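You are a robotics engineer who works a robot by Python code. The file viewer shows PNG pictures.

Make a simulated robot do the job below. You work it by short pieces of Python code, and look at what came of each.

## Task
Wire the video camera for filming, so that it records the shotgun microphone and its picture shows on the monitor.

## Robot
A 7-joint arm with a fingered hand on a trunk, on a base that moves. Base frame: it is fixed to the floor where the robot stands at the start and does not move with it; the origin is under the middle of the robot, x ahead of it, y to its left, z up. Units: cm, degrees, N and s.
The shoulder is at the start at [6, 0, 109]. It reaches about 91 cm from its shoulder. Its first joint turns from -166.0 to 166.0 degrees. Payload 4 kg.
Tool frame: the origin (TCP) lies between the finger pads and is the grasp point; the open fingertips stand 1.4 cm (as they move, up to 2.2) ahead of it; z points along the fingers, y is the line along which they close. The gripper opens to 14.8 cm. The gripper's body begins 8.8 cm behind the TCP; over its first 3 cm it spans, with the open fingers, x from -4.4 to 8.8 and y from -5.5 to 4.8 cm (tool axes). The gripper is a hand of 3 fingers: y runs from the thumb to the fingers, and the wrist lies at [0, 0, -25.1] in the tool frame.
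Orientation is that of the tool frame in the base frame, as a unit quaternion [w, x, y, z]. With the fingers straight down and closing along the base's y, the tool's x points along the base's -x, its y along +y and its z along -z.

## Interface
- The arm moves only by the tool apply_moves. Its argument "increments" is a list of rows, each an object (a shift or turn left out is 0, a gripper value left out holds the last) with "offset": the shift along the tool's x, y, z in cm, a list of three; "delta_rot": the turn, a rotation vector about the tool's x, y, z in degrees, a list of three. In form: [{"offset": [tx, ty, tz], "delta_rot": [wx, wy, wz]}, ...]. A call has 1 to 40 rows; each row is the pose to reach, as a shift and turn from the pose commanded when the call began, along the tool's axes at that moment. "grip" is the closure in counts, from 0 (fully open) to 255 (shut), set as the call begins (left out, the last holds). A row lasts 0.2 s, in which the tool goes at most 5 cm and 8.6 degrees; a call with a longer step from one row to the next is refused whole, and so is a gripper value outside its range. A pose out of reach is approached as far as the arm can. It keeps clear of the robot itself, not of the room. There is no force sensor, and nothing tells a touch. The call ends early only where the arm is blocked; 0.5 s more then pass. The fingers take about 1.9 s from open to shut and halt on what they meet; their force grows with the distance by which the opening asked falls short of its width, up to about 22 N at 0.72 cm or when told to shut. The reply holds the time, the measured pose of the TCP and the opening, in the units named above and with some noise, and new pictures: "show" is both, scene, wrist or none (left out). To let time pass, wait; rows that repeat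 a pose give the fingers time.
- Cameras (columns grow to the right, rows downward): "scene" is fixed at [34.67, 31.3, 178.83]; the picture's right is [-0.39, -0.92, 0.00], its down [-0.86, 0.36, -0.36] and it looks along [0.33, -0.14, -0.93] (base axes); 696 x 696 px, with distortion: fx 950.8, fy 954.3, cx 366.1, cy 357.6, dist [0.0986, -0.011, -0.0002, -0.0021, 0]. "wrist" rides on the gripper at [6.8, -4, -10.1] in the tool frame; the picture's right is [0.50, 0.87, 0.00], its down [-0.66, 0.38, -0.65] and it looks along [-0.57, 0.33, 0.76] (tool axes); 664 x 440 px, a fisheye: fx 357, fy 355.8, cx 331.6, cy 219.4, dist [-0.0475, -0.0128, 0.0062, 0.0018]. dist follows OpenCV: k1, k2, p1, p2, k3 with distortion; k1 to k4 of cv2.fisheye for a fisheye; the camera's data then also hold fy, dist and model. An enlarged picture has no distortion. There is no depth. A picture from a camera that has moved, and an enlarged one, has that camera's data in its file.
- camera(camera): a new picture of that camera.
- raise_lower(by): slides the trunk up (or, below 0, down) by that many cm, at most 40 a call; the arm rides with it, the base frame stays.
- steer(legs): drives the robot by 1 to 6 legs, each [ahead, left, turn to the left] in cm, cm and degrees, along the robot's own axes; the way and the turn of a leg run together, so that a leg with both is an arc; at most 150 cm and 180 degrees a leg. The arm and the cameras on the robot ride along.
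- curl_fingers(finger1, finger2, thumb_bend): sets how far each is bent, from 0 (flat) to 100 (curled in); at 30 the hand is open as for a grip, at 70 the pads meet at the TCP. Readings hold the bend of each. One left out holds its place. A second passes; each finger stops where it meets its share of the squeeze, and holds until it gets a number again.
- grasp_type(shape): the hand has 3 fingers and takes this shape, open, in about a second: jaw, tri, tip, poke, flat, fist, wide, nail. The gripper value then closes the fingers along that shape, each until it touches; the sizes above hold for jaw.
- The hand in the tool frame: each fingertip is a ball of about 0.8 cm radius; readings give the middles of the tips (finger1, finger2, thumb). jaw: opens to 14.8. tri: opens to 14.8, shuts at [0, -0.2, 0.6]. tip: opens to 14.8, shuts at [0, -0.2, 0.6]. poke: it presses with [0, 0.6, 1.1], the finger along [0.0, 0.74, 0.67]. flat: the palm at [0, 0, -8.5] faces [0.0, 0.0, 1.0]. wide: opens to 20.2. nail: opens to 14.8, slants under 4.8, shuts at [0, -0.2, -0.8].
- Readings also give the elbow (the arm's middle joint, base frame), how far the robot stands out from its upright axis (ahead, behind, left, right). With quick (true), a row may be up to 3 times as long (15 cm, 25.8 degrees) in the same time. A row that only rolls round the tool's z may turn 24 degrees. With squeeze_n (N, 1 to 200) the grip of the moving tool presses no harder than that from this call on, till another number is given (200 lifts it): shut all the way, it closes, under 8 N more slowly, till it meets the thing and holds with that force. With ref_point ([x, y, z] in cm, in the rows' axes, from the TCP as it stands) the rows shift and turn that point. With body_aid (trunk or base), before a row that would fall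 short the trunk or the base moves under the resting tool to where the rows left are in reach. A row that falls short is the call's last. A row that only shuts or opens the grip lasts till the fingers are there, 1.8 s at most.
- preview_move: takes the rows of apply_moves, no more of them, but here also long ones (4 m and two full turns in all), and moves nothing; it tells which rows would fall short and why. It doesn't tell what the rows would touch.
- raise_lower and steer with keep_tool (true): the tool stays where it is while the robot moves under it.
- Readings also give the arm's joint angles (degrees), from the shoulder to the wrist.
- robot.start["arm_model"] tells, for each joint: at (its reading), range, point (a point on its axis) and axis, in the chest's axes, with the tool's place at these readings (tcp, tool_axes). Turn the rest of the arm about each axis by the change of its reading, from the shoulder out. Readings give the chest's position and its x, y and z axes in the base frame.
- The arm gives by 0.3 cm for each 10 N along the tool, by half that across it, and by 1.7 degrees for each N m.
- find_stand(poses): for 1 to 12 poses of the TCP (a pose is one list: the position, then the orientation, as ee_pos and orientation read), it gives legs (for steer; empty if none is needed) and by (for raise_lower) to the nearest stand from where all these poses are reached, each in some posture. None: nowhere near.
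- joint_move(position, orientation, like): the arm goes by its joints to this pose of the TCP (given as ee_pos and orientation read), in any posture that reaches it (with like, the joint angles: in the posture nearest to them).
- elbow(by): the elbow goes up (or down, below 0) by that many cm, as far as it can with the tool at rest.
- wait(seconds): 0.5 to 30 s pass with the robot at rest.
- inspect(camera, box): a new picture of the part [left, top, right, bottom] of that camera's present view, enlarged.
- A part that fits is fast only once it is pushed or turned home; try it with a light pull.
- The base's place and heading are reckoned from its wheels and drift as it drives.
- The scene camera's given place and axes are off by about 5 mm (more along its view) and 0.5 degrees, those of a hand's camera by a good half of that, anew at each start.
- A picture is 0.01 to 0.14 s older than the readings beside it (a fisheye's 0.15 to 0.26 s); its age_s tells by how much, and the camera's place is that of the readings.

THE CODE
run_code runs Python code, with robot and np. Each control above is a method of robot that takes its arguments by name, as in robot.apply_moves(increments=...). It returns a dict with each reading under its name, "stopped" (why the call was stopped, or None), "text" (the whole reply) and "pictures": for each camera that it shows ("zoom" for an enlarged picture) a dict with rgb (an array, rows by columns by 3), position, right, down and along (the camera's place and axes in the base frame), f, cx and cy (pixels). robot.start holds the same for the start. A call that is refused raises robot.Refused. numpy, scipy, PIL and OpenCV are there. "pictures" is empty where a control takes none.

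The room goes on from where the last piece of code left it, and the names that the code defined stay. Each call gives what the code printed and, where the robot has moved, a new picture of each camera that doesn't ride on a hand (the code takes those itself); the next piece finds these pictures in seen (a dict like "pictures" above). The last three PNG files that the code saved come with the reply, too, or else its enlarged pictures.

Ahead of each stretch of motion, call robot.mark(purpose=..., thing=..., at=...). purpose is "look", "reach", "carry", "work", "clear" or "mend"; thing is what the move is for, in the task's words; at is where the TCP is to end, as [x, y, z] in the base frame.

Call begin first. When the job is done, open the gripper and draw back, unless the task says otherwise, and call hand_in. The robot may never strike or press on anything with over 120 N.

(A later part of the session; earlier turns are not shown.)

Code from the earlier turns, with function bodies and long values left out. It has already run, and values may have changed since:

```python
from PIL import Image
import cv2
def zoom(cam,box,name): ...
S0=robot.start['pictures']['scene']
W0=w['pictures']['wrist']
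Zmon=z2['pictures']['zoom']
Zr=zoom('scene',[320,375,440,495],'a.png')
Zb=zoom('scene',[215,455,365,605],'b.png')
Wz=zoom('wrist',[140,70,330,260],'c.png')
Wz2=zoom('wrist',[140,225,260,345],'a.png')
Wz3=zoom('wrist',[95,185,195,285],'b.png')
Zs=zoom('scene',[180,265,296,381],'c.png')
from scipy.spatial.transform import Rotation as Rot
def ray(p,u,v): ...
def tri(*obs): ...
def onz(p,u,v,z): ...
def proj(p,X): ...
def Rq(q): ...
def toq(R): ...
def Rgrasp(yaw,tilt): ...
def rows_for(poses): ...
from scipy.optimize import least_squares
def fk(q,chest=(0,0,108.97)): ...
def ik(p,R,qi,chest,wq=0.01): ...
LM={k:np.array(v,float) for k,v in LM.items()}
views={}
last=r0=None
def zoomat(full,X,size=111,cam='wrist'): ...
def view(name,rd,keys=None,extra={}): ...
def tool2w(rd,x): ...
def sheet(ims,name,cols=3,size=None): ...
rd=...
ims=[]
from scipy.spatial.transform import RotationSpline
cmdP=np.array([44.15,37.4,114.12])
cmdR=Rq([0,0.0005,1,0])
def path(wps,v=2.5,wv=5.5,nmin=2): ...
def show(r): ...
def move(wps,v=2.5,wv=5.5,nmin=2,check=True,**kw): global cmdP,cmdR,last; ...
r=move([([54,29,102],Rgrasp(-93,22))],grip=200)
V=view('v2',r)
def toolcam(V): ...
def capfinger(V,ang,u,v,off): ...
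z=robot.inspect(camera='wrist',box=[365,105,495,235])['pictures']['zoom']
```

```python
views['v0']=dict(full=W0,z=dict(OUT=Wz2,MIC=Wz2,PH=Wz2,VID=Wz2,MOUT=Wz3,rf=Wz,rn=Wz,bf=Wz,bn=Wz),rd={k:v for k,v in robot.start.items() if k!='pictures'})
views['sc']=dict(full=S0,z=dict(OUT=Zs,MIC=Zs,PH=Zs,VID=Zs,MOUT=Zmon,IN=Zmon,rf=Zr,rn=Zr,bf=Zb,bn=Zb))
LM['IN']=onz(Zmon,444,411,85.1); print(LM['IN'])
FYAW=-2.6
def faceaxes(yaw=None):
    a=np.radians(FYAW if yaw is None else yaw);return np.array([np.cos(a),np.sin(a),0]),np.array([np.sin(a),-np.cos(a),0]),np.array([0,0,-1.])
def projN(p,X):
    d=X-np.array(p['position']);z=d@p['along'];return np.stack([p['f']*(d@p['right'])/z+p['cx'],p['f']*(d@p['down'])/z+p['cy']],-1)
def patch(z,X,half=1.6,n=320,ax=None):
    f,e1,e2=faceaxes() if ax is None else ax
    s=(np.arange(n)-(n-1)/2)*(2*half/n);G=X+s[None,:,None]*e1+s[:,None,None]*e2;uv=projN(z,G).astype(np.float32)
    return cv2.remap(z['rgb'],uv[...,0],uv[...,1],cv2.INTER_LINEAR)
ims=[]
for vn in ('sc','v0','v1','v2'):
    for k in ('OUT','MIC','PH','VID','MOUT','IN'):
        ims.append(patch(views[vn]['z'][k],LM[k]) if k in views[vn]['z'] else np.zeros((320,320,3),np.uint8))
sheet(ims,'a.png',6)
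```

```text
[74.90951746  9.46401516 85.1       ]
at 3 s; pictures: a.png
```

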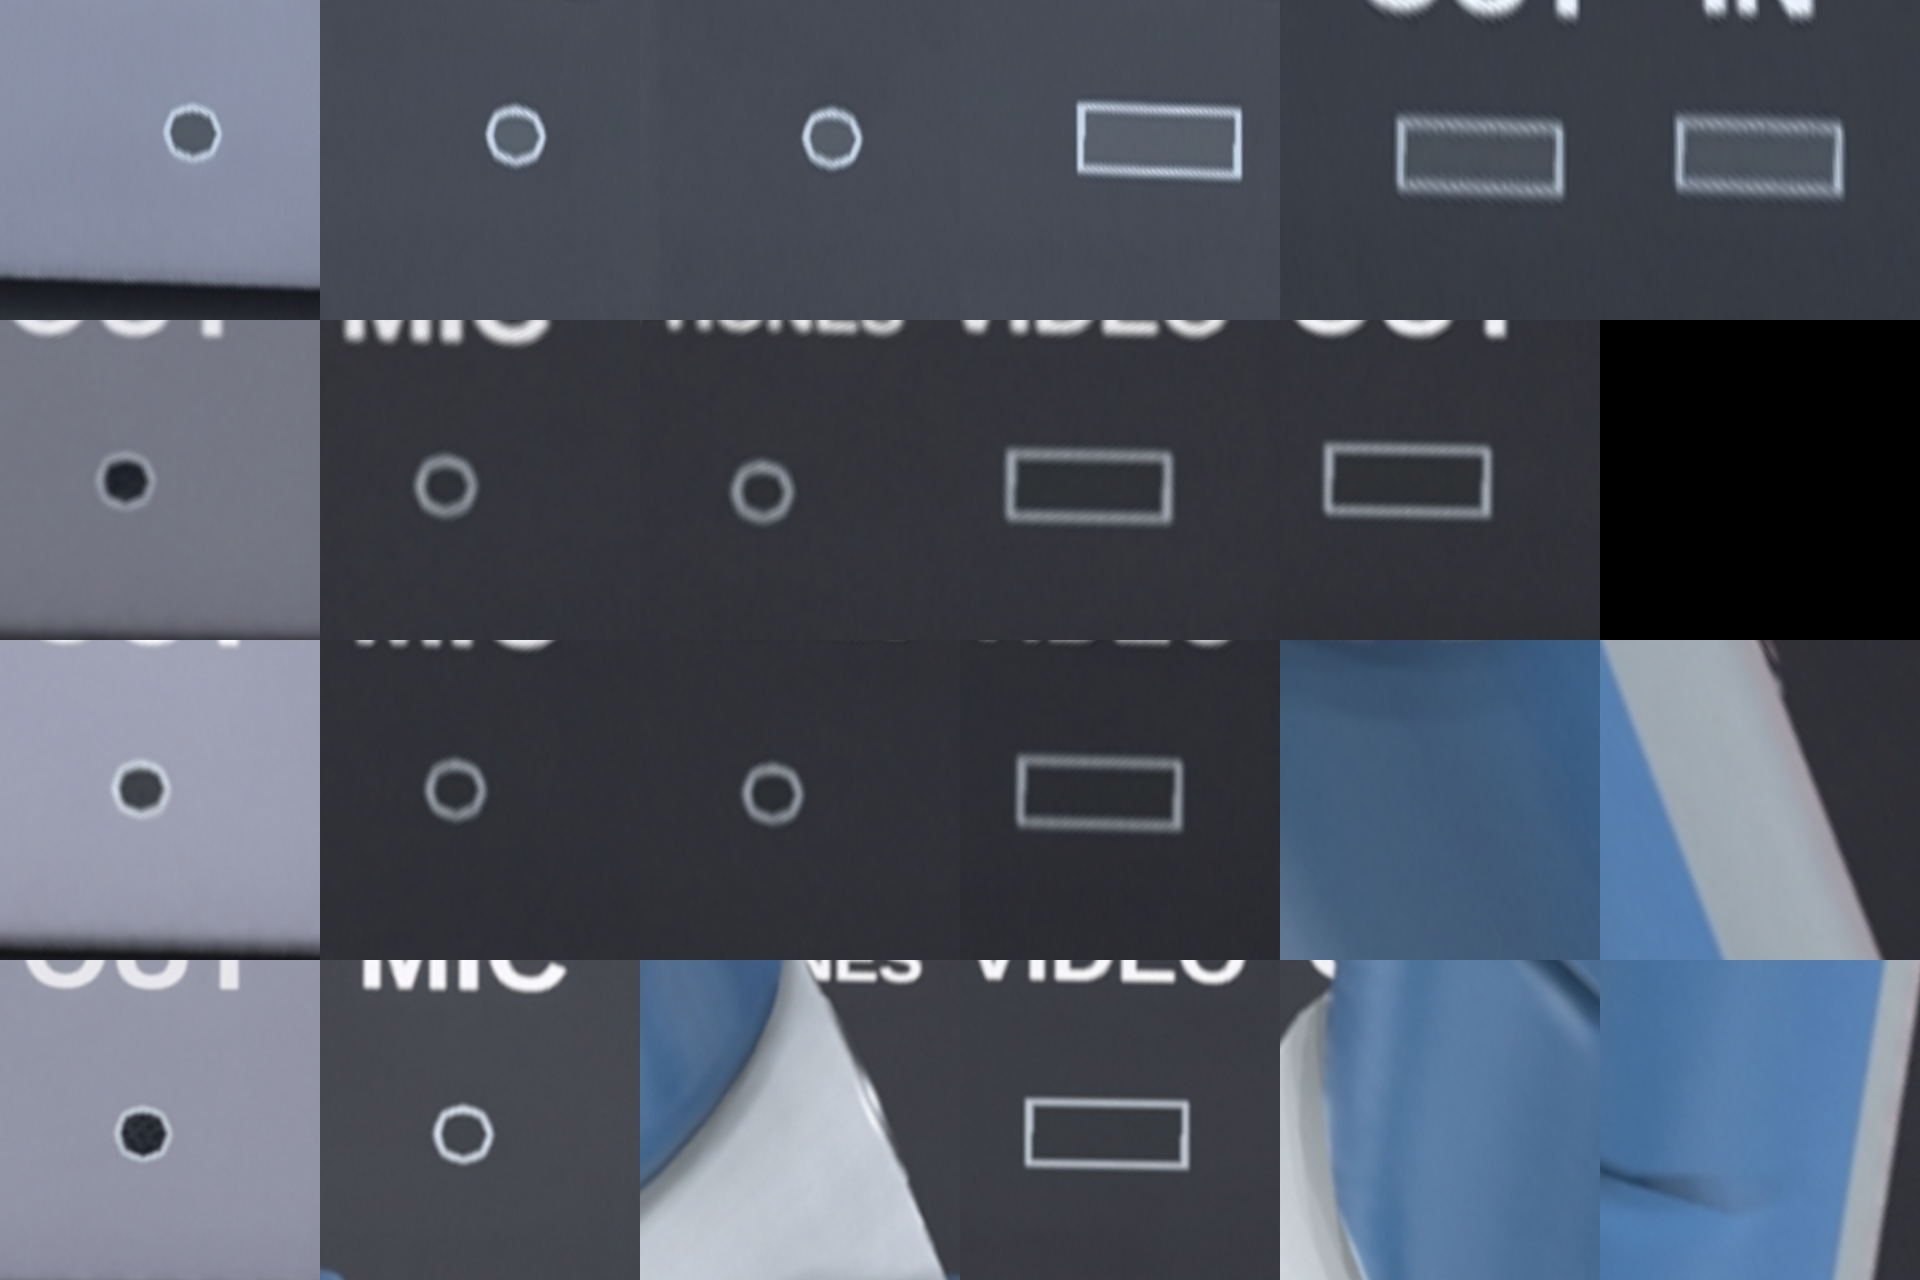

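```python
from scipy import ndimage as ndi
def templ(kind,px=0.01):
    if kind=='ring':
        s=np.arange(-42,43)*px;X,Y=np.meshgrid(s,s);d=np.hypot(X,Y)-0.255
    else:
        X,Y=np.meshgrid(np.arange(-96,97)*px,np.arange(-50,51)*px);d=np.maximum(abs(X)-0.785,abs(Y)-0.33)
    return np.exp(-0.5*(d/0.035)**2).astype(np.float32)
def findsock(z,k,X=None,half=1.6):
    X=LM[k] if X is None else X
    n=int(half*200);im=patch(z,X,half,n);g=im.astype(np.float32).mean(2)
    g=np.clip(g-ndi.median_filter(g,25),0,None)
    T=templ('ring' if k in('OUT','MIC','PH') else 'rect');m=cv2.matchTemplate(g,T,cv2.TM_CCOEFF_NORMED)
    j,i=np.unravel_index(m.argmax(),m.shape);sc=m[j,i]
    if 0<i<m.shape[1]-1 and 0<j<m.shape[0]-1:
        di=(m[j,i-1]-m[j,i+1])/(2*(m[j,i-1]-2*sc+m[j,i+1]));dj=(m[j-1,i]-m[j+1,i])/(2*(m[j-1,i]-2*sc+m[j+1,i]))
    else: di=dj=0
    a=(i+di+(T.shape[1]-1)/2-(n-1)/2)*0.01;b=(j+dj+(T.shape[0]-1)/2-(n-1)/2)*0.01
    f,e1,e2=faceaxes();uv=projN(z,X+a*e1+b*e2)
    return np.array([(uv[0]-z['cx'])/z['f'],(uv[1]-z['cy'])/z['f']]),float(sc),(round(a,3),round(b,3))
FYAW=-3.8
SO={}
def addsock(vn,thr=0.7):
    for k in ('OUT','MIC','PH','VID','MOUT','IN'):
        if k in views[vn]['z']:
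            xy,sc,ab=findsock(views[vn]['z'][k],k)
            print(vn,k,round(sc,2),ab)
            if sc>thr: SO[(vn,k)]=xy
for vn in ('sc','v0','v1','v2'): addsock(vn)
def colorscore(rgb,col):
    a=rgb.astype(np.float32)+8
    if col=='r': return (a[...,0]-a[...,1])/(a[...,0]+a[...,1])
    return (a[...,2]-a[...,1])/(a[...,2]+a[...,1])
for vn,k in [('sc','bf'),('v2','bn'),('v2','bf'),('v2','rf'),('sc','rf')]:
    z=views[vn]['z'][k];u,v=projN(z,LM[k]).astype(int);print(vn,k,z['rgb'][v,u],colorscore(z['rgb'],k[0])[v,u],z['rgb'][20,20])
sheet([views[vn]['z'][k]['rgb'] for vn in('v1','v2') for k in ('rf','rn','bf','bn')],'a.png',4,480)
```

```text
sc OUT 0.9 (np.float64(0.327), np.float64(-0.281))
sc MIC 0.94 (np.float64(0.359), np.float64(-0.259))
sc PH 0.94 (np.float64(0.323), np.float64(-0.23))
sc VID 0.87 (np.float64(0.393), np.float64(-0.211))
sc MOUT 0.78 (np.float64(0.398), np.float64(-0.051))
sc IN 0.77 (np.float64(-0.008), np.float64(-0.036))
v0 OUT 0.86 (np.float64(-0.344), np.float64(0.014))
v0 MIC 0.94 (np.float64(-0.341), np.float64(0.067))
v0 PH 0.94 (np.float64(-0.376), np.float64(0.127))
v0 VID 0.89 (np.float64(-0.309), np.float64(0.07))
v0 MOUT 0.89 (np.float64(-0.323), np.float64(0.012))
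v1 OUT 0.88 (np.float64(-0.189), np.float64(-0.106))
v1 MIC 0.94 (np.float64(-0.243), np.float64(-0.096))
v1 PH 0.94 (np.float64(-0.272), np.float64(-0.054))
v1 VID 0.86 (np.float64(-0.204), np.float64(-0.064))
v1 MOUT 0.15 (np.float64(-0.119), np.float64(-0.882))
v1 IN 0.14 (np.float64(-0.595), np.float64(-1.095))
v2 OUT 0.86 (np.float64(-0.168), np.float64(0.141))
v2 MIC 0.96 (np.float64(-0.167), np.float64(0.147))
v2 PH 0.31 (np.float64(0.915), np.float64(-0.161))
v2 VID 0.86 (np.float64(-0.131), np.float64(0.141))
v2 MOUT 0.2 (np.float64(-0.343), np.float64(0.167))
v2 IN 0.2 (np.float64(-0.635), np.float64(0.795))
sc bf [ 50  89 182] 0.3240418 [200 213 231]
v2 bn [ 58 102 195] 0.2971246 [238 244 255]
v2 bf [ 50  75 103] 0.14432989 [215 223 234]
v2 rf [175  42  58] 0.57081544 [215 225 236]
sc rf [164  42  59] 0.5495495 [198 211 230]
at 3 s; pictures: a.png
```

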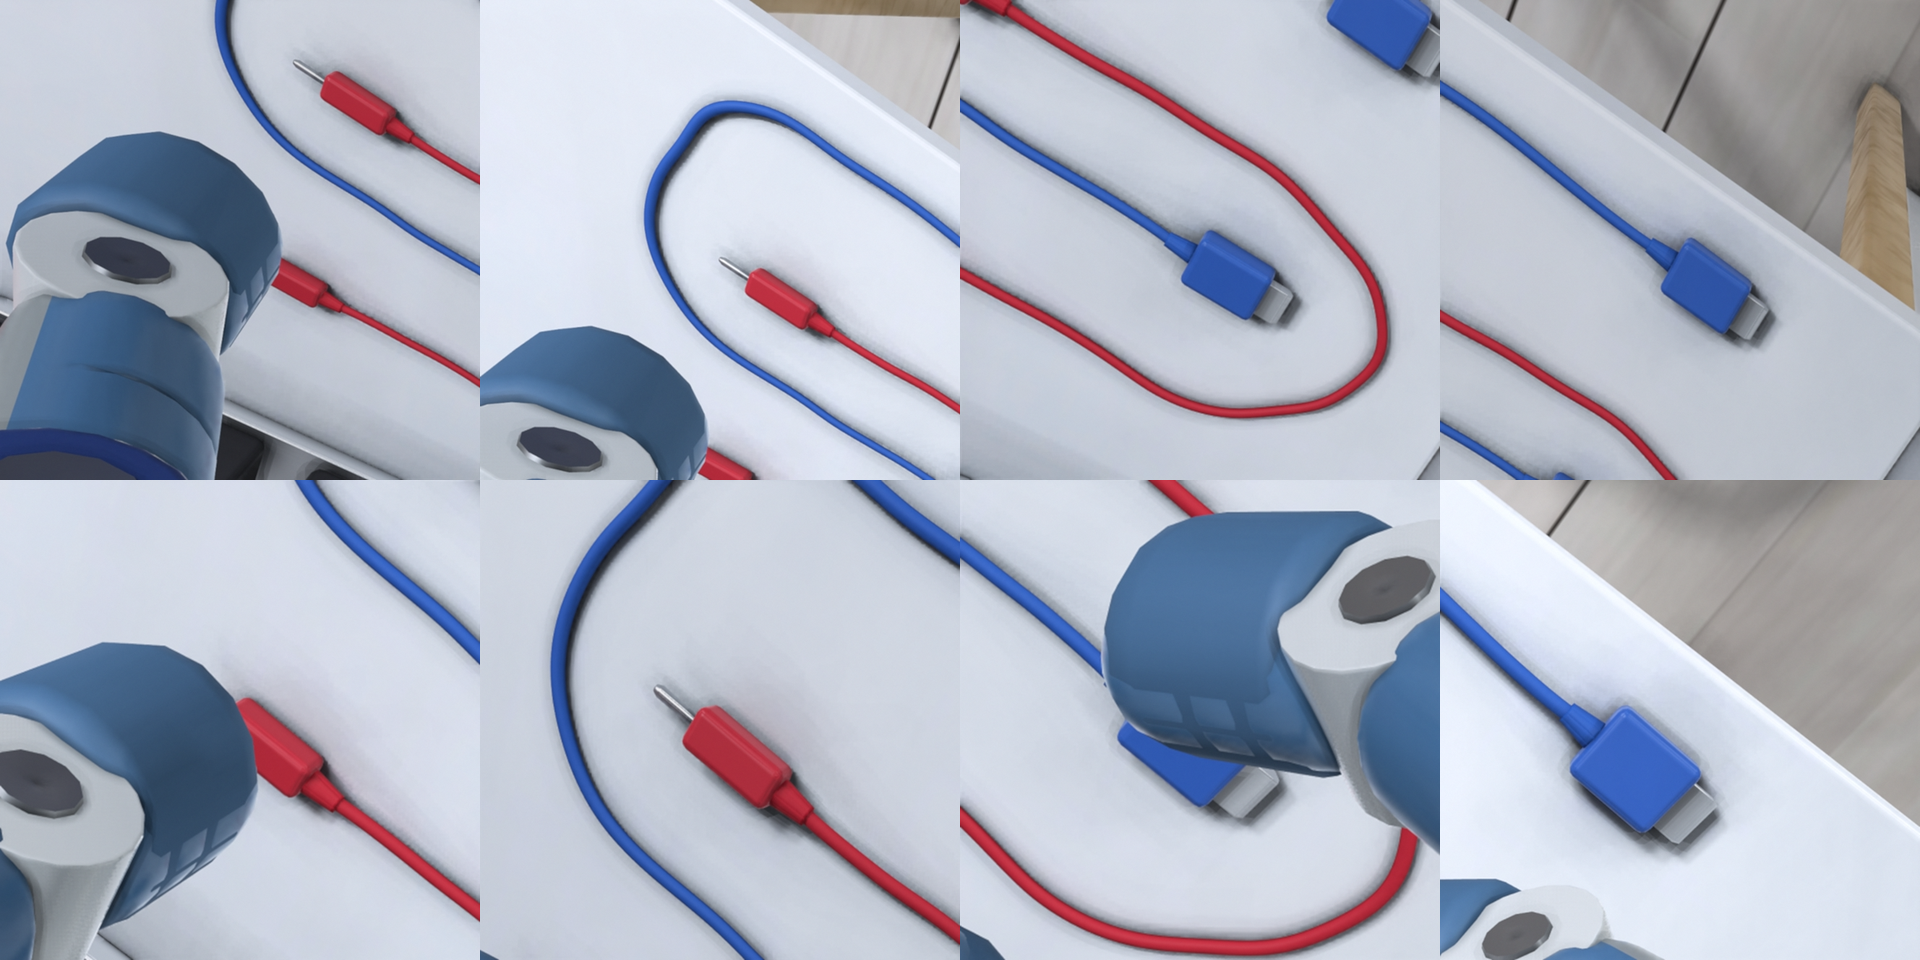

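```python
def contour(z,col,X,rad=4.0,step=4,thr=55,excl=None):
    a=ndi.gaussian_filter(z['rgb'].astype(np.float32),(0.8,0.8,0))
    m=(a[...,0]-a[...,1]) if col=='r' else (a[...,2]-a[...,1])
    mask=(m>thr).astype(np.uint8);mask=cv2.morphologyEx(mask,cv2.MORPH_OPEN,np.ones((3,3),np.uint8))
    cs,_=cv2.findContours(mask,cv2.RETR_EXTERNAL,cv2.CHAIN_APPROX_NONE)
    gy,gx=np.gradient(ndi.gaussian_filter(mask.astype(np.float32),2));out=[]
    c=projN(z,X);R=rad*z['f']/((X-z['position'])@z['along']);H,W=mask.shape
    for cc in cs:
        if len(cc)<60: continue
        for u,v in cc[::step,0]:
            if np.hypot(u-c[0],v-c[1])>R or min(u,v,W-1-u,H-1-v)<8: continue
            n=-np.array([gx[v,u],gy[v,u]]);n/=np.linalg.norm(n)+1e-9
            o=a[int(round(v+6*n[1])),int(round(u+6*n[0]))]
            if o[2]-o[0]>42 and o[2]<215: continue
            p=np.array([u,v])+0.5*n
            if excl is not None and excl(p): continue
            out.append(p)
    return np.array(out)
def sdf_parts(P,D):
    L,Wd,H,rho,Lb,r0,r1=D[:7]
    q=np.abs(P)-np.array([L/2-rho,Wd/2-rho,H/2-rho])
    b=np.linalg.norm(np.maximum(q,0),axis=-1)+np.minimum(q.max(-1),0)-rho
    s=-P[...,0]-L/2;rr=np.hypot(P[...,1],P[...,2]);c=np.maximum(np.maximum(rr-(r0+(r1-r0)*s/Lb),s-Lb),-s-0.3)
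    return b,c
def raydist(o,d,C,R,D,full=False):
    o=R.T@(o-C);d=d@R;t0=-(d@o);res=[];pts=[]
    for k in (0,1):
        lo=t0-4;hi=t0+4
        for _ in range(34):
            m1=lo+(hi-lo)*0.382;m2=lo+(hi-lo)*0.618
            f=sdf_parts(o+np.stack([m1,m2])[...,None]*d,D)[k];g=f[0]<f[1];hi=np.where(g,m2,hi);lo=np.where(g,lo,m1)
        P=o+((lo+hi)/2)[:,None]*d;res.append(sdf_parts(P,D)[k]);pts.append(P)
    if full: return np.minimum(*res),np.where((res[0]<res[1])[:,None],pts[0],pts[1])
    return np.minimum(*res)
DIM=dict(r=np.array([2.7,1.25,1.1,0.18,0.9,0.38,0.27]),b=np.array([2.8,2.1,1.1,0.18,0.9,0.38,0.27]))
PL=dict(rf=[65.9,19.65,-96.],rn=[56.05,20.8,-96.],bf=[61.1,32.2,85.],bn=[50.25,33.3,85.]);TZ=81.0
CAL=dict(w=np.zeros(6),s=np.zeros(6));DV={}
def camof(vn,cal=None,dv=None):
    cal=CAL if cal is None else cal;dv=DV if dv is None else dv
    p=views[vn]['full'];R=np.c_[p['right'],p['down'],p['along']];U,_,Vt=np.linalg.svd(R);R=U@Vt;o=np.array(p['position'],float)
    c=cal['s'] if vn.startswith('sc') else cal['w']
    o=o+R@c[:3];R=R@Rot.from_rotvec(c[3:],degrees=True).as_matrix()
    if vn in dv: o=o+dv[vn][:3];R=Rot.from_rotvec(dv[vn][3:],degrees=True).as_matrix()@R
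    return o,R
def fixed(vn,z):
    o,R=camof(vn);q=dict(z);q.update(position=o,right=R[:,0],down=R[:,1],along=R[:,2]);return q
def Rz(y,p=0,r=0): return Rot.from_euler('ZYX',[y,p,r],degrees=True).as_matrix()
def norm_xy(z,uv): return np.c_[(uv[:,0]-z['cx'])/z['f'],(uv[:,1]-z['cy'])/z['f'],np.ones(len(uv))]
def fit2d(z,k,uv):
    # shift-only prefit, to pick the outline points that belong to the plug
    o=z['position'];R=np.c_[z['right'],z['down'],z['along']];d=norm_xy(z,uv)@R.T;d/=np.linalg.norm(d,axis=1)[:,None]
    x,y,a=PL[k];D=DIM[k[0]];zc=TZ+D[2]/2
    x0=np.array([x,y,a]);
    for sc in (0.4,0.1):
        s=least_squares(lambda p:raydist(o,d,np.array([p[0],p[1],zc]),Rz(p[2]),D),x0,loss='cauchy',f_scale=sc,diff_step=1e-4);x0=s.x
    e,P=raydist(o,d,np.array([x0[0],x0[1],zc]),Rz(x0[2]),D,True)
    return (abs(e)<0.2)&(P[:,0]>-D[0]/2-D[4]+0.12)
PO={}
def addplug(vn,k,excl=None,n=70):
    z=views[vn]['z'][k];uv=contour(z,k[0],LM[k],3.2,2,excl=excl);ok=fit2d(z,k,uv);uv=uv[ok]
    uv=uv[np.linspace(0,len(uv)-1,min(n,len(uv))).astype(int)];PO[(vn,k)]=norm_xy(z,uv)
    im=z['rgb'].copy()
    for u,v in uv: cv2.circle(im,(int(u),int(v)),2,(0,255,0),-1)
    c=uv.mean(0).astype(int);h=int(np.ptp(uv,axis=0).max()*0.7);return cv2.resize(np.pad(im,((300,300),(300,300),(0,0)))[c[1]+300-h:c[1]+300+h,c[0]+300-h:c[0]+300+h],(400,400))
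ims=[addplug(vn,k) for vn in('sc','v0','v1','v2') for k in PL if (vn,k)!=('v2','bf')]
sheet(ims,'a.png',4)
```

```text
at 3 s; pictures: a.png
```

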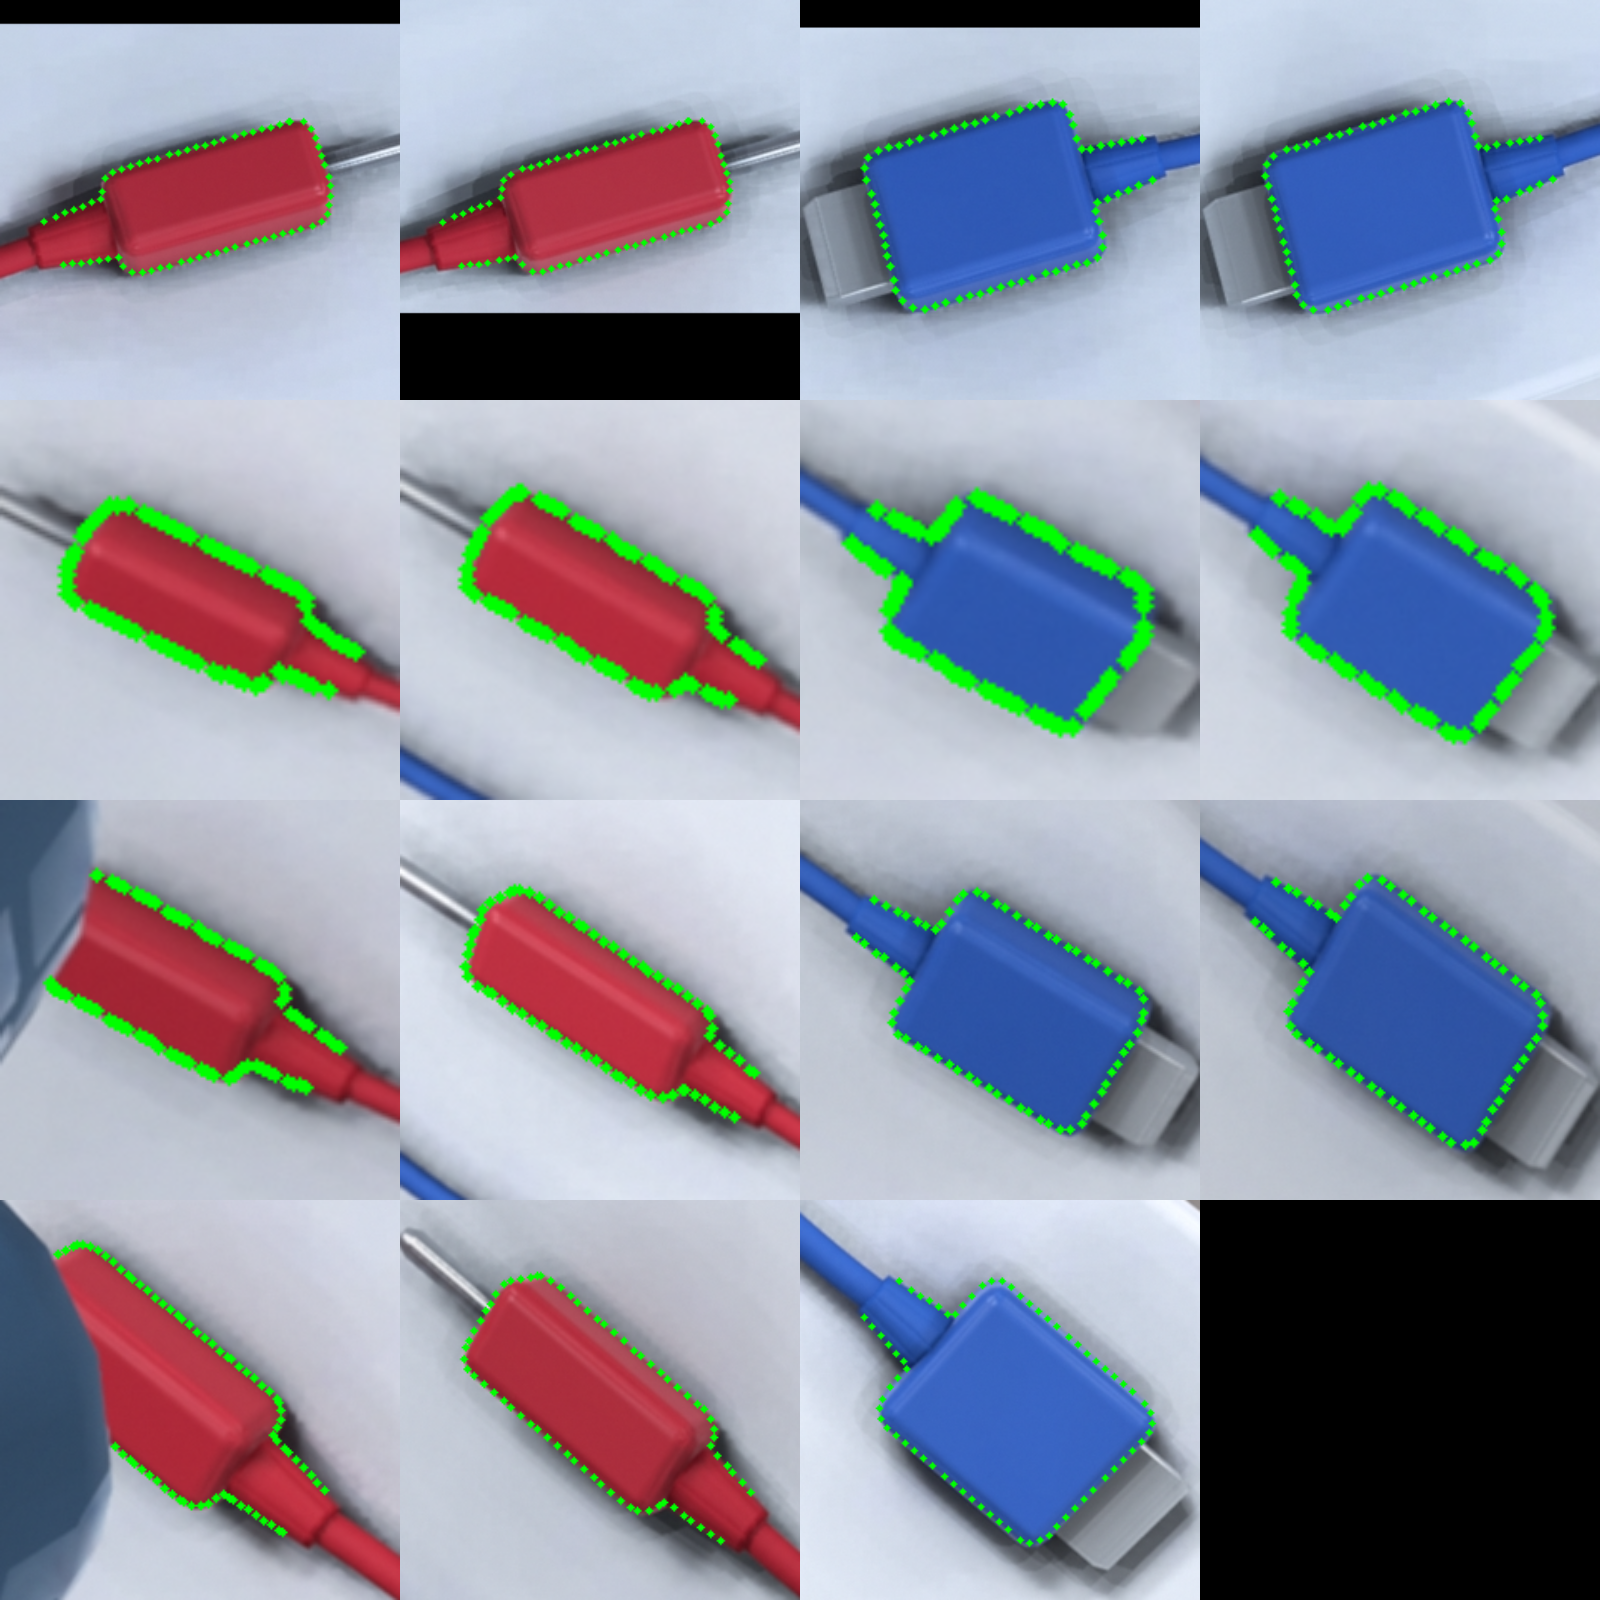

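```python
import time
SK=['OUT','MIC','PH','VID','MOUT','IN']
EXTRA=[]
def BA(verbose=True,fixdim=False):
    global TZ,CAL,DV
    vs=sorted({v for v,_ in list(SO)+list(PO)}-{'sc'});pk=sorted({k for _,k in PO})
    blocks=[('w',CAL['w']),('s',CAL['s']),('TZ',[TZ]),('Dr',DIM['r']),('Db',DIM['b'])]+[('v'+v,DV.get(v,np.zeros(6))) for v in vs]+[('L'+k,LM[k]) for k in SK]+[('P'+k,PL[k]) for k in pk]
    idx={};x0=[]
    for n_,b in blocks: idx[n_]=slice(len(x0),len(x0)+len(b));x0+=list(b)
    x0=np.array(x0,float);D0={c:DIM[c].copy() for c in DIM};terms=[]
    def cam(x,v): return camof(v,dict(w=x[idx['w']],s=x[idx['s']]),{} if v=='sc' else {v:x[idx['v'+v]]})
    def cdep(v): return ['s'] if v=='sc' else ['w','v'+v]
    for (v,k),xy in SO.items():
        def f(x,v=v,k=k,xy=xy):
            o,R=cam(x,v);c=R.T@(x[idx['L'+k]]-o);return (c[:2]-xy*c[2])/(0.008+0.0001*c[2])
        terms.append((f,cdep(v)+['L'+k]))
    for (v,k),xy in PO.items():
        def f(x,v=v,k=k,xy=xy):
            o,R=cam(x,v);d=xy@R.T;d/=np.linalg.norm(d,axis=1)[:,None];p=x[idx['P'+k]];D=x[idx['D'+k[0]]]
            e=raydist(o,d,np.array([p[0],p[1],x[idx['TZ']][0]+D[2]/2]),Rz(p[2]),D)
            return np.sign(e)*np.sqrt(2*0.05**2*(np.sqrt(1+(e/0.05)**2)-1))/(0.06 if v in('sc','v0') else 0.04)
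        terms.append((f,cdep(v)+['P'+k,'D'+k[0],'TZ']))
    terms.append((lambda x:x[idx['w']]/np.array([.25,.25,.25,.3,.3,.3]),['w']))
    terms.append((lambda x:x[idx['s']]/np.array([.6,.6,1,.5,.5,.5]),['s']))
    for v in vs: terms.append((lambda x,v=v:x[idx['v'+v]]/(np.array([.3,.3,.06,.1,.1,.3]) if v=='v0' else np.array([.06,.06,.06,.1,.1,.1])*(2 if v=='v1' else 1)),['v'+v]))
    for c in 'rb': terms.append((lambda x,c=c:(x[idx['D'+c]]-D0[c])/(np.array([1,1,1,.3,.001,.3,.3]) if not fixdim else 1e-3),['D'+c]))
    terms.append((lambda x:np.array([x[idx['LMIC']][2]-x[idx['LPH']][2],x[idx['LMIC']][2]-x[idx['LVID']][2],x[idx['LIN']][2]-x[idx['LMOUT']][2]])/0.01,['LMIC','LPH','LVID','LIN','LMOUT']))
    for g,dep in EXTRA: terms.append((lambda x,g=g:g(x,idx),dep))
    x=x0.copy()
    for it in range(7):
        rs=[];Js=[]
        for f,dep in terms:
            r_=f(x);J=np.zeros((len(r_),len(x)))
            for b in dep:
                for i in range(idx[b].start,idx[b].stop):
                    xx=x.copy();xx[i]+=2e-3;J[:,i]=(f(xx)-r_)/2e-3
            rs.append(r_);Js.append(J)
        r_=np.concatenate(rs);J=np.vstack(Js);Hs=J.T@J+1e-3*np.eye(len(x));dx=-np.linalg.solve(Hs,J.T@r_);x+=dx
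        if abs(dx).max()<4e-3: break
    sd=np.sqrt(np.diag(np.linalg.inv(Hs)))
    CAL=dict(w=x[idx['w']],s=x[idx['s']]);TZ=x[idx['TZ']][0]
    for c in 'rb': DIM[c]=x[idx['D'+c]]
    for v in vs: DV[v]=x[idx['v'+v]]
    for k in SK: LM[k]=x[idx['L'+k]]
    for k in pk: PL[k]=x[idx['P'+k]];LM[k]=np.array([PL[k][0],PL[k][1],TZ+DIM[k[0]][2]/2])
    print('it',it,'chi2',round(r_@r_,1),'n',len(r_))
    if verbose:
        for n_ in idx: print(n_,x[idx[n_]].round(2),'+-',sd[idx[n_]].round(2))
t=time.time();BA();print(time.time()-t)
```

```text
it 6 chi2 94.9 n 1133
w [-0.06  0.8   0.26  0.32  0.   -0.07] +- [0.21 0.2  0.22 0.15 0.17 0.19]
s [-0.53  0.3  -0.46  0.41 -0.27  0.05] +- [0.32 0.36 0.47 0.21 0.19 0.22]
TZ [80.69] +- [0.37]
Dr [2.77 1.17 1.16 0.25 0.9  0.38 0.29] +- [0.03 0.02 0.03 0.03 0.   0.01 0.01]
Db [2.74 2.04 1.11 0.26 0.9  0.36 0.26] +- [0.02 0.02 0.04 0.02 0.   0.01 0.01]
vv0 [ 0.01 -0.26 -0.02  0.03  0.04  0.07] +- [0.13 0.12 0.05 0.08 0.08 0.1 ]
vv1 [ 0.1   0.15 -0.08 -0.16  0.14  0.01] +- [0.08 0.09 0.08 0.09 0.1  0.1 ]
vv2 [ 0.03 -0.    0.05  0.01 -0.04  0.01] +- [0.06 0.06 0.06 0.08 0.08 0.09]
LOUT [77.62 29.27 92.39] +- [0.34 0.23 0.31]
LMIC [77.12 29.66 85.45] +- [0.34 0.24 0.34]
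LPH [77.32 33.15 85.45] +- [0.35 0.25 0.34]
LVID [76.87 25.66 85.45] +- [0.34 0.23 0.34]
LMOUT [76.28 16.09 84.84] +- [0.34 0.22 0.35]
LIN [75.91 10.1  84.84] +- [0.34 0.22 0.35]
Pbf [62.24 32.68 83.77] +- [0.28 0.23 0.35]
Pbn [51.31 33.84 83.75] +- [0.25 0.23 0.3 ]
Prf [ 66.74  19.97 -96.15] +- [0.3  0.21 0.33]
Prn [ 56.8   21.09 -96.24] +- [0.26 0.2  0.3 ]
27.576302766799927
at 3 s; pictures: none, as the robot has not moved
```

```python
TILT=41
def grasp_pose(k,back,h,tip=(0,0.85,0.5)):
    x,y,a=PL[k];R=Rgrasp(a,TILT);f=Rz(a)[:,0]
    return np.array([x,y,TZ+h])-back*f-R.apply(tip),R
P,R=grasp_pose('rf',0.5,0.85);print(P)
r=move([(P+[-0.5,0,6],R)])
V=view('v3',r)
```

```text
[66.75526591 20.1534544  82.47027104]
{'time': 6.1, 'ee_pos': [66.29, 20.09, 88.42], 'orientation': [-0.019, 0.05, 0.935, -0.35], 'gripper_width': 3.17, 'bend': [61.0, 61.0, 61.0], 'fingertips': [[2.12, 1.15, 0.63], [-2.14, 1.18, 0.6], [-0.02, -2.41, 0.69]], 'joint angles': [-29.8, 62.5, -1.2, 59.5, -31.5, 85.3, -44.4], 'stopped': None, 'chest position': [8.73, 6.9, 109.02]}
err pos [ 0.03 -0.06 -0.05] rot(world) [-0.04  0.04  0.01]
at 6 s; pictures: scene, w.png
```

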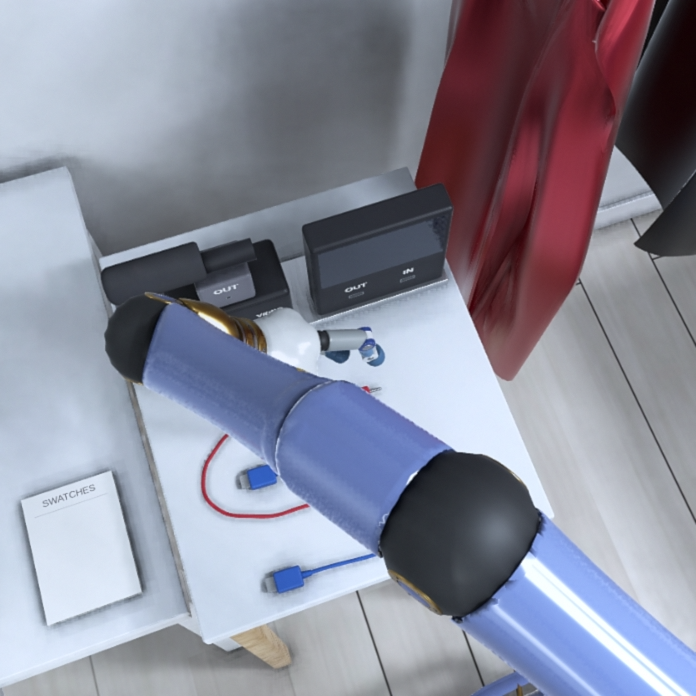

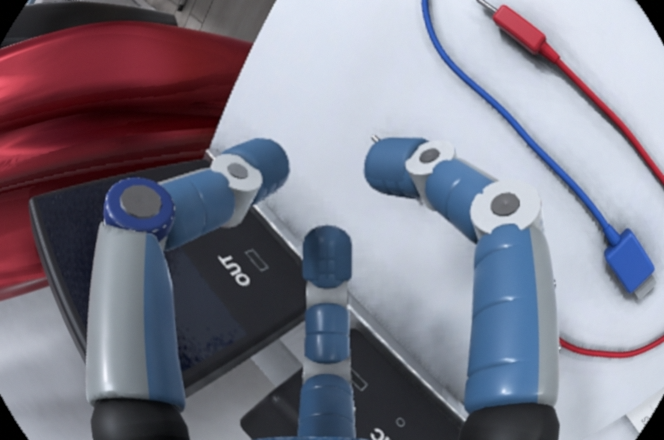

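```python
addsock('v3')
ims=[addplug('v3',k) for k in ('rn','bf')]
sheet(ims,'a.png',2)
BA()
```

```text
v3 MIC 0.89 (np.float64(0.036), np.float64(0.687))
v3 VID 0.74 (np.float64(0.12), np.float64(0.678))
v3 MOUT 0.86 (np.float64(0.474), np.float64(0.666))
v3 IN 0.22 (np.float64(0.349), np.float64(0.711))
it 6 chi2 199.9 n 1285
w [-0.21  1.28  0.75  0.31  0.19 -0.12] +- [0.2  0.17 0.18 0.11 0.13 0.15]
s [-0.73  0.07 -0.83  0.57 -0.43 -0.03] +- [0.3  0.34 0.31 0.18 0.17 0.16]
TZ [80.01] +- [0.23]
Dr [2.77 1.12 1.18 0.19 0.9  0.39 0.29] +- [0.02 0.02 0.03 0.02 0.   0.01 0.01]
Db [2.78 2.06 1.16 0.27 0.9  0.36 0.27] +- [0.02 0.01 0.03 0.02 0.   0.01 0.01]
vv0 [-0.2  -0.34 -0.02 -0.03  0.03  0.05] +- [0.1  0.11 0.05 0.07 0.08 0.09]
vv1 [ 0.01  0.14 -0.08 -0.18  0.15 -0.01] +- [0.08 0.09 0.07 0.09 0.1  0.09]
vv2 [ 0.07  0.02 -0.02  0.03 -0.06  0.04] +- [0.05 0.05 0.04 0.07 0.07 0.07]
vv3 [ 0.05 -0.    0.08  0.06  0.03 -0.02] +- [0.05 0.05 0.05 0.08 0.08 0.07]
LOUT [78.61 29.56 91.91] +- [0.23 0.19 0.21]
LMIC [78.15 29.96 84.85] +- [0.23 0.19 0.23]
LPH [78.35 33.5  84.85] +- [0.24 0.2  0.23]
LVID [77.9  25.93 84.85] +- [0.23 0.18 0.23]
LMOUT [77.3  16.22 84.26] +- [0.23 0.16 0.23]
LIN [76.95 10.17 84.26] +- [0.23 0.16 0.23]
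Pbf [63.08 32.99 84.02] +- [0.22 0.2  0.27]
Pbn [52.   34.15 83.9 ] +- [0.21 0.2  0.26]
Prf [ 67.66  20.13 -96.04] +- [0.22 0.17 0.29]
Prn [ 57.6   21.24 -96.38] +- [0.21 0.17 0.24]
at 6 s; pictures: a.png
```

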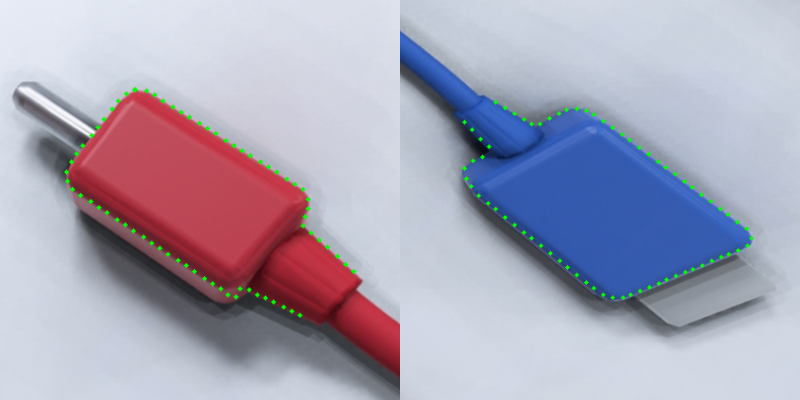

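```python
import copy
SOall=dict(SO);POall=dict(PO)
def reset():
    global CAL,DV
    CAL=dict(w=np.zeros(6),s=np.zeros(6));DV={}
reset()
def triv(k,vs):
    A=np.zeros((3,3));b=np.zeros(3);Rr=[]
    for v in vs:
        o,R=camof(v);d=R@np.r_[SOall[(v,k)],1];d/=np.linalg.norm(d);M=np.eye(3)-np.outer(d,d);A+=M;b+=M@o;Rr.append((o,d))
    X=np.linalg.solve(A,b);return X.round(2),[round(float(np.linalg.norm(np.cross(X-o,d))),2) for o,d in Rr]
for k in ('MIC','VID'):
    for vs in (['v0','v1'],['v1','v2'],['v2','v3'],['v1','v3'],['v0','v3'],['sc','v3'],['sc','v2'],['sc','v0']): print(k,vs,triv(k,vs))
PO={}
BA()
for (v,k),xy in SO.items():
    o,R=camof(v);c=R.T@(LM[k]-o);print(v,k,(c[:2]-xy*c[2]).round(3))
```

```text
MIC ['v0', 'v1'] (array([75.92, 29.49, 86.01]), [0.08, 0.08])
MIC ['v1', 'v2'] (array([77.14, 29.34, 84.79]), [0.07, 0.07])
MIC ['v2', 'v3'] (array([76.32, 29.37, 85.43]), [0.03, 0.03])
MIC ['v1', 'v3'] (array([76.55, 29.4 , 85.34]), [0.1, 0.1])
MIC ['v0', 'v3'] (array([77.16, 29.62, 84.83]), [0.08, 0.08])
MIC ['sc', 'v3'] (array([75.94, 29.04, 85.84]), [0.23, 0.23])
MIC ['sc', 'v2'] (array([76.12, 29.1 , 85.68]), [0.27, 0.27])
MIC ['sc', 'v0'] (array([75.94, 29.19, 85.98]), [0.36, 0.36])
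VID ['v0', 'v1'] (array([75.59, 25.57, 86.06]), [0.07, 0.07])
VID ['v1', 'v2'] (array([77.48, 25.16, 84.19]), [0.05, 0.05])
VID ['v2', 'v3'] (array([75.68, 25.45, 85.78]), [0.04, 0.04])
VID ['v1', 'v3'] (array([76.14, 25.45, 85.47]), [0.09, 0.09])
VID ['v0', 'v3'] (array([77.27, 25.57, 84.53]), [0.07, 0.07])
VID ['sc', 'v3'] (array([75.78, 25.18, 85.74]), [0.3, 0.3])
VID ['sc', 'v2'] (array([75.99, 25.12, 85.51]), [0.26, 0.26])
VID ['sc', 'v0'] (array([75.76, 25.25, 85.89]), [0.36, 0.36])
it 2 chi2 16.4 n 95
w [-0.03 -0.01  0.06  0.01  0.3   0.05] +- [0.22 0.23 0.21 0.17 0.2  0.21]
s [ 0.    0.18 -0.64  0.   -0.38  0.39] +- [0.38 0.46 0.41 0.27 0.22 0.29]
TZ [80.01] +- [31.62]
Dr [2.77 1.12 1.18 0.19 0.9  0.39 0.29] +- [1.  1.  1.  0.3 0.  0.3 0.3]
Db [2.78 2.06 1.16 0.27 0.9  0.36 0.27] +- [1.  1.  1.  0.3 0.  0.3 0.3]
vv0 [-0.11 -0.37  0.   -0.06 -0.    0.08] +- [0.16 0.17 0.06 0.08 0.09 0.17]
vv1 [-0.    0.04 -0.01 -0.22  0.08  0.06] +- [0.11 0.1  0.09 0.11 0.13 0.14]
vv2 [ 0.04  0.01 -0.    0.06 -0.04  0.01] +- [0.05 0.05 0.05 0.08 0.08 0.09]
vv3 [-0.03 -0.01  0.    0.08  0.01 -0.02] +- [0.06 0.06 0.06 0.09 0.1  0.09]
LOUT [77.2  29.1  91.98] +- [0.28 0.23 0.24]
LMIC [76.66 29.53 85.04] +- [0.29 0.24 0.25]
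LPH [76.89 33.04 85.04] +- [0.29 0.25 0.26]
LVID [76.38 25.53 85.05] +- [0.28 0.23 0.25]
LMOUT [75.67 15.95 84.52] +- [0.28 0.21 0.26]
LIN [75.26  9.96 84.52] +- [0.29 0.21 0.26]
sc OUT [0.005 0.003]
sc MIC [-0.001 -0.003]
sc PH [-0.002  0.004]
sc VID [-0.006 -0.009]
sc MOUT [0.004 0.004]
sc IN [ 0. -0.]
v0 OUT [-0.004 -0.004]
v0 MIC [ 0.002 -0.001]
v0 PH [0. 0.]
v0 VID [ 0.008 -0.001]
v0 MOUT [-0.006  0.005]
v1 OUT [0.008 0.005]
v1 MIC [-0.006 -0.006]
v1 PH [-0.003  0.001]
v1 VID [-0.    -0.001]
v2 OUT [-0.004 -0.   ]
v2 MIC [-0.009 -0.005]
v2 VID [0.013 0.007]
v3 MIC [0.004 0.009]
v3 VID [-0.008 -0.01 ]
v3 MOUT [0.004 0.001]
at 6 s; pictures: none, as the robot has not moved
```

```python
def modelpts(D,col):
    L,Wd,H,rho,Lb,r0,r1=D[:7];rng=np.random.default_rng(0);n=rng.normal(size=(600,3));n/=np.linalg.norm(n,axis=1)[:,None]
    body=np.sign(n)*np.array([L/2-rho,Wd/2-rho,H/2-rho])+rho*n
    a=np.linspace(0,2*np.pi,40);c=np.c_[0*a,np.cos(a),np.sin(a)]
    boot=np.vstack([c*r0+[-L/2,0,0],c*r1+[-L/2-Lb,0,0]])
    if col=='r': pin=np.vstack([c*PIN[1]+[L/2,0,0],c*PIN[1]+[L/2+PIN[0]-0.15,0,0],c*0.09+[L/2+PIN[0],0,0]])
    else: pin=np.array([[L/2+x,sy*(SH[1]/2-e),sz*(SH[2]/2-e)] for x,e in((0,0),(SH[0]-0.12,0),(SH[0],0.08)) for sy in(-1,1) for sz in(-1,1)])
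    return body,boot,pin
PIN=[1.4,0.175];SH=[0.9,1.4,0.48]
def overlay(z,C,R,col,im=None,color=(0,255,0)):
    im=z['rgb'].copy() if im is None else im
    for P in modelpts(DIM[col],col):
        uv=projN(z,C+P@R.T);h=cv2.convexHull((uv*16).astype(np.int32));cv2.polylines(im,[h],True,color,1,cv2.LINE_AA,4)
    return im
def crop(im,c,h,n=500):
    c=np.array(c).astype(int);h=int(h);return cv2.resize(np.pad(im,((700,700),(700,700),(0,0)))[c[1]+700-h:c[1]+700+h,c[0]+700-h:c[0]+700+h],(n,n),interpolation=cv2.INTER_CUBIC)
# per-view position of each plug centre ray, then triangulate with the socket-only calibration
DIM=dict(r=np.array([2.77,1.17,1.17,0.2,0.9,0.38,0.29]),b=np.array([2.76,2.05,1.12,0.2,0.9,0.37,0.28]))
def fitplug(k,vs,free=False):
    def f(p):
        out=[]
        for v in vs:
            o,R=camof(v);d=POall[(v,k)]@R.T;d/=np.linalg.norm(d,axis=1)[:,None];out.append(raydist(o,d,p[:3],Rz(p[3],*(p[4:6] if free else ())),DIM[k[0]]))
        return np.concatenate(out)
    s=least_squares(f,np.r_[LM[k],PL[k][2],[0.01,0.01] if free else []],loss='soft_l1',f_scale=0.03,x_scale=[1,1,1,10]+([10,10] if free else []));return s.x.round(2),np.sqrt(np.mean(s.fun**2)).round(3)
for k in PL:
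    vs=[v for v,kk in POall if kk==k]
    print(k,vs,fitplug(k,vs,True))
    for v in vs: print('   without',v,fitplug(k,[a for a in vs if a!=v]))
```

```text
rf ['sc', 'v0', 'v1', 'v2'] (array([ 66.16,  19.85,  80.9 , -96.18,  -0.42, -27.04]), np.float64(0.038))
   without sc (array([ 66.2 ,  19.81,  80.84, -95.87]), np.float64(0.024))
   without v0 (array([ 66.14,  19.87,  80.93, -96.24]), np.float64(0.023))
   without v1 (array([ 66.15,  19.86,  80.91, -96.13]), np.float64(0.027))
   without v2 (array([ 66.15,  19.85,  80.91, -96.23]), np.float64(0.03))
rn ['sc', 'v0', 'v1', 'v2', 'v3'] (array([ 56.23,  20.93,  80.81, -96.89,  -1.52,   1.29]), np.float64(0.04))
   without sc (array([ 56.25,  20.91,  80.76, -96.3 ]), np.float64(0.033))
   without v0 (array([ 56.24,  20.93,  80.77, -96.44]), np.float64(0.043))
   without v1 (array([ 56.23,  20.93,  80.77, -96.45]), np.float64(0.043))
   without v2 (array([ 56.24,  20.92,  80.79, -96.39]), np.float64(0.044))
   without v3 (array([ 56.2 ,  20.96,  80.88, -96.26]), np.float64(0.033))
bf ['sc', 'v0', 'v1', 'v3'] (array([61.71, 32.57, 80.79, 82.83,  2.33, -4.73]), np.float64(0.046))
   without sc (array([61.66, 32.53, 80.86, 84.09]), np.float64(0.033))
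   without v0 (array([61.69, 32.56, 80.82, 83.73]), np.float64(0.048))
   without v1 (array([61.7 , 32.59, 80.82, 83.68]), np.float64(0.05))
   without v3 (array([61.75, 32.6 , 80.75, 83.66]), np.float64(0.042))
bn ['sc', 'v0', 'v1', 'v2'] (array([50.72, 33.73, 80.79, 83.55,  0.09, -8.32]), np.float64(0.058))
   without sc (array([50.69, 33.7 , 80.86, 83.91]), np.float64(0.03))
   without v0 (array([50.71, 33.73, 80.83, 83.55]), np.float64(0.064))
   without v1 (array([50.73, 33.75, 80.76, 83.53]), np.float64(0.06))
   without v2 (array([50.78, 33.76, 80.65, 83.49]), np.float64(0.059))
at 6 s; pictures: none, as the robot has not moved
```

```python
r=robot.curl_fingers(finger1=63,finger2=63,thumb_bend=100);last=r;show(r)
V=view('v3b',r)
z=robot.inspect(camera='scene',box=[290,290,406,406])['pictures']['zoom'];Image.fromarray(z['rgb']).save('a.png')
```

```text
{'time': 7.4, 'ee_pos': [66.29, 20.13, 88.42], 'orientation': [-0.019, 0.05, 0.935, -0.349], 'gripper_width': 3.11, 'bend': [63.0, 63.0, 100.0], 'fingertips': [[1.83, 0.99, 0.62], [-1.76, 1.03, 0.62], [0.0, 2.76, -3.32]], 'joint angles': [-29.8, 62.4, -1.2, 59.7, -31.6, 85.2, -44.4], 'stopped': None, 'chest position': [8.73, 6.9, 109.02]}
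err pos [ 0.03 -0.02 -0.05] rot(world) [0.06 0.03 0.01]
at 7 s; pictures: scene, w.png, a.png
```

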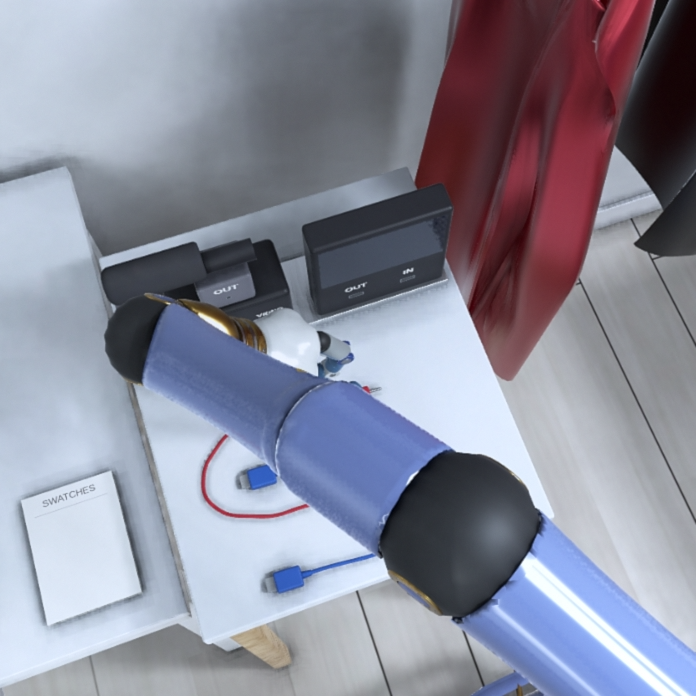

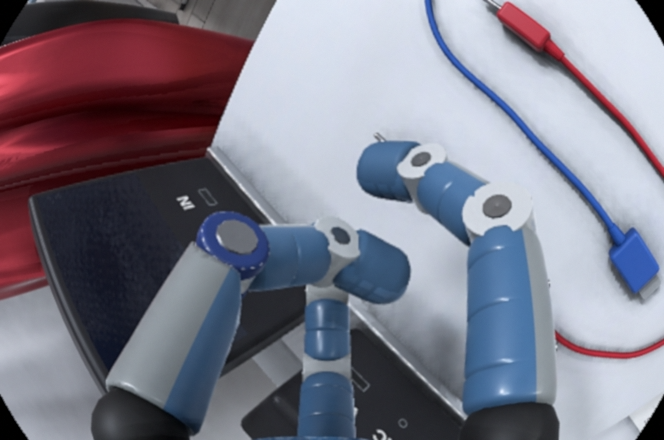

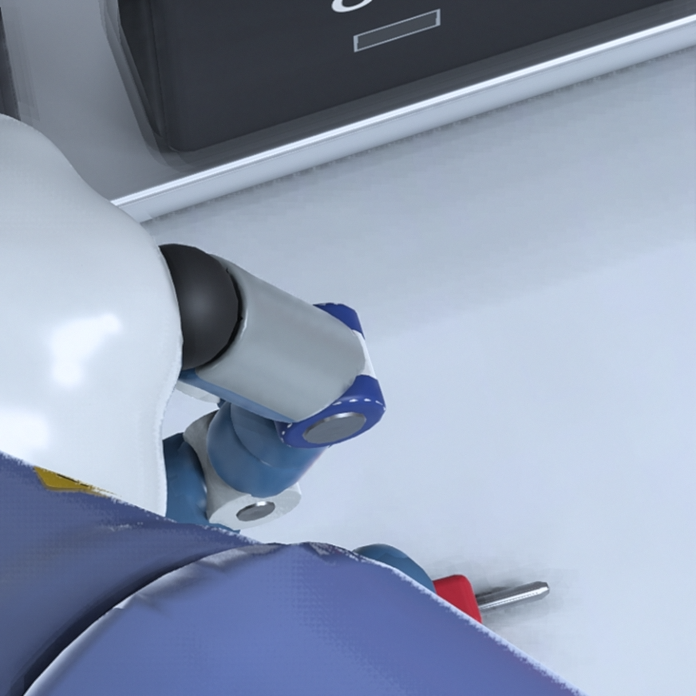

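```python
for vn in ('v1','v2','v3','v3b'):
    V=views[vn];print(vn,V['full']['position'],V['full']['along'],V['full']['age_s'])
    for k,z in V['z'].items():
        # compare the zoom with the full picture
        X=LM[k];ax=None
        print('   ',k,z['position'],z['along'],z['age_s'])
addsock('v3b');addsock('v3')
```

```text
v1 [ 37.44  33.44 124.25] [ 0.5664  0.3273 -0.7564] 0.211
    OUT [ 37.44  33.44 124.25] [ 0.5664  0.3273 -0.7564] 0.211
    MIC [ 37.44  33.44 124.25] [ 0.5664  0.3273 -0.7564] 0.211
    PH [ 37.44  33.44 124.25] [ 0.5664  0.3273 -0.7564] 0.211
    VID [ 37.44  33.44 124.25] [ 0.5664  0.3273 -0.7564] 0.211
    MOUT [ 37.44  33.44 124.25] [ 0.5664  0.3273 -0.7564] 0.211
    IN [ 37.44  33.44 124.25] [ 0.5664  0.3273 -0.7564] 0.211
    rf [ 37.44  33.44 124.25] [ 0.5664  0.3273 -0.7564] 0.211
    rn [ 37.44  33.44 124.25] [ 0.5664  0.3273 -0.7564] 0.211
    bf [ 37.44  33.44 124.25] [ 0.5664  0.3273 -0.7564] 0.211
    bn [ 37.44  33.44 124.25] [ 0.5664  0.3273 -0.7564] 0.211
Traceback (most recent call last):
  File "code21", line 6, in <module>
    X=LM[k];ax=None
      ~~^^^
KeyError: 'f0'
at 7 s; pictures: none, as the robot has not moved
```

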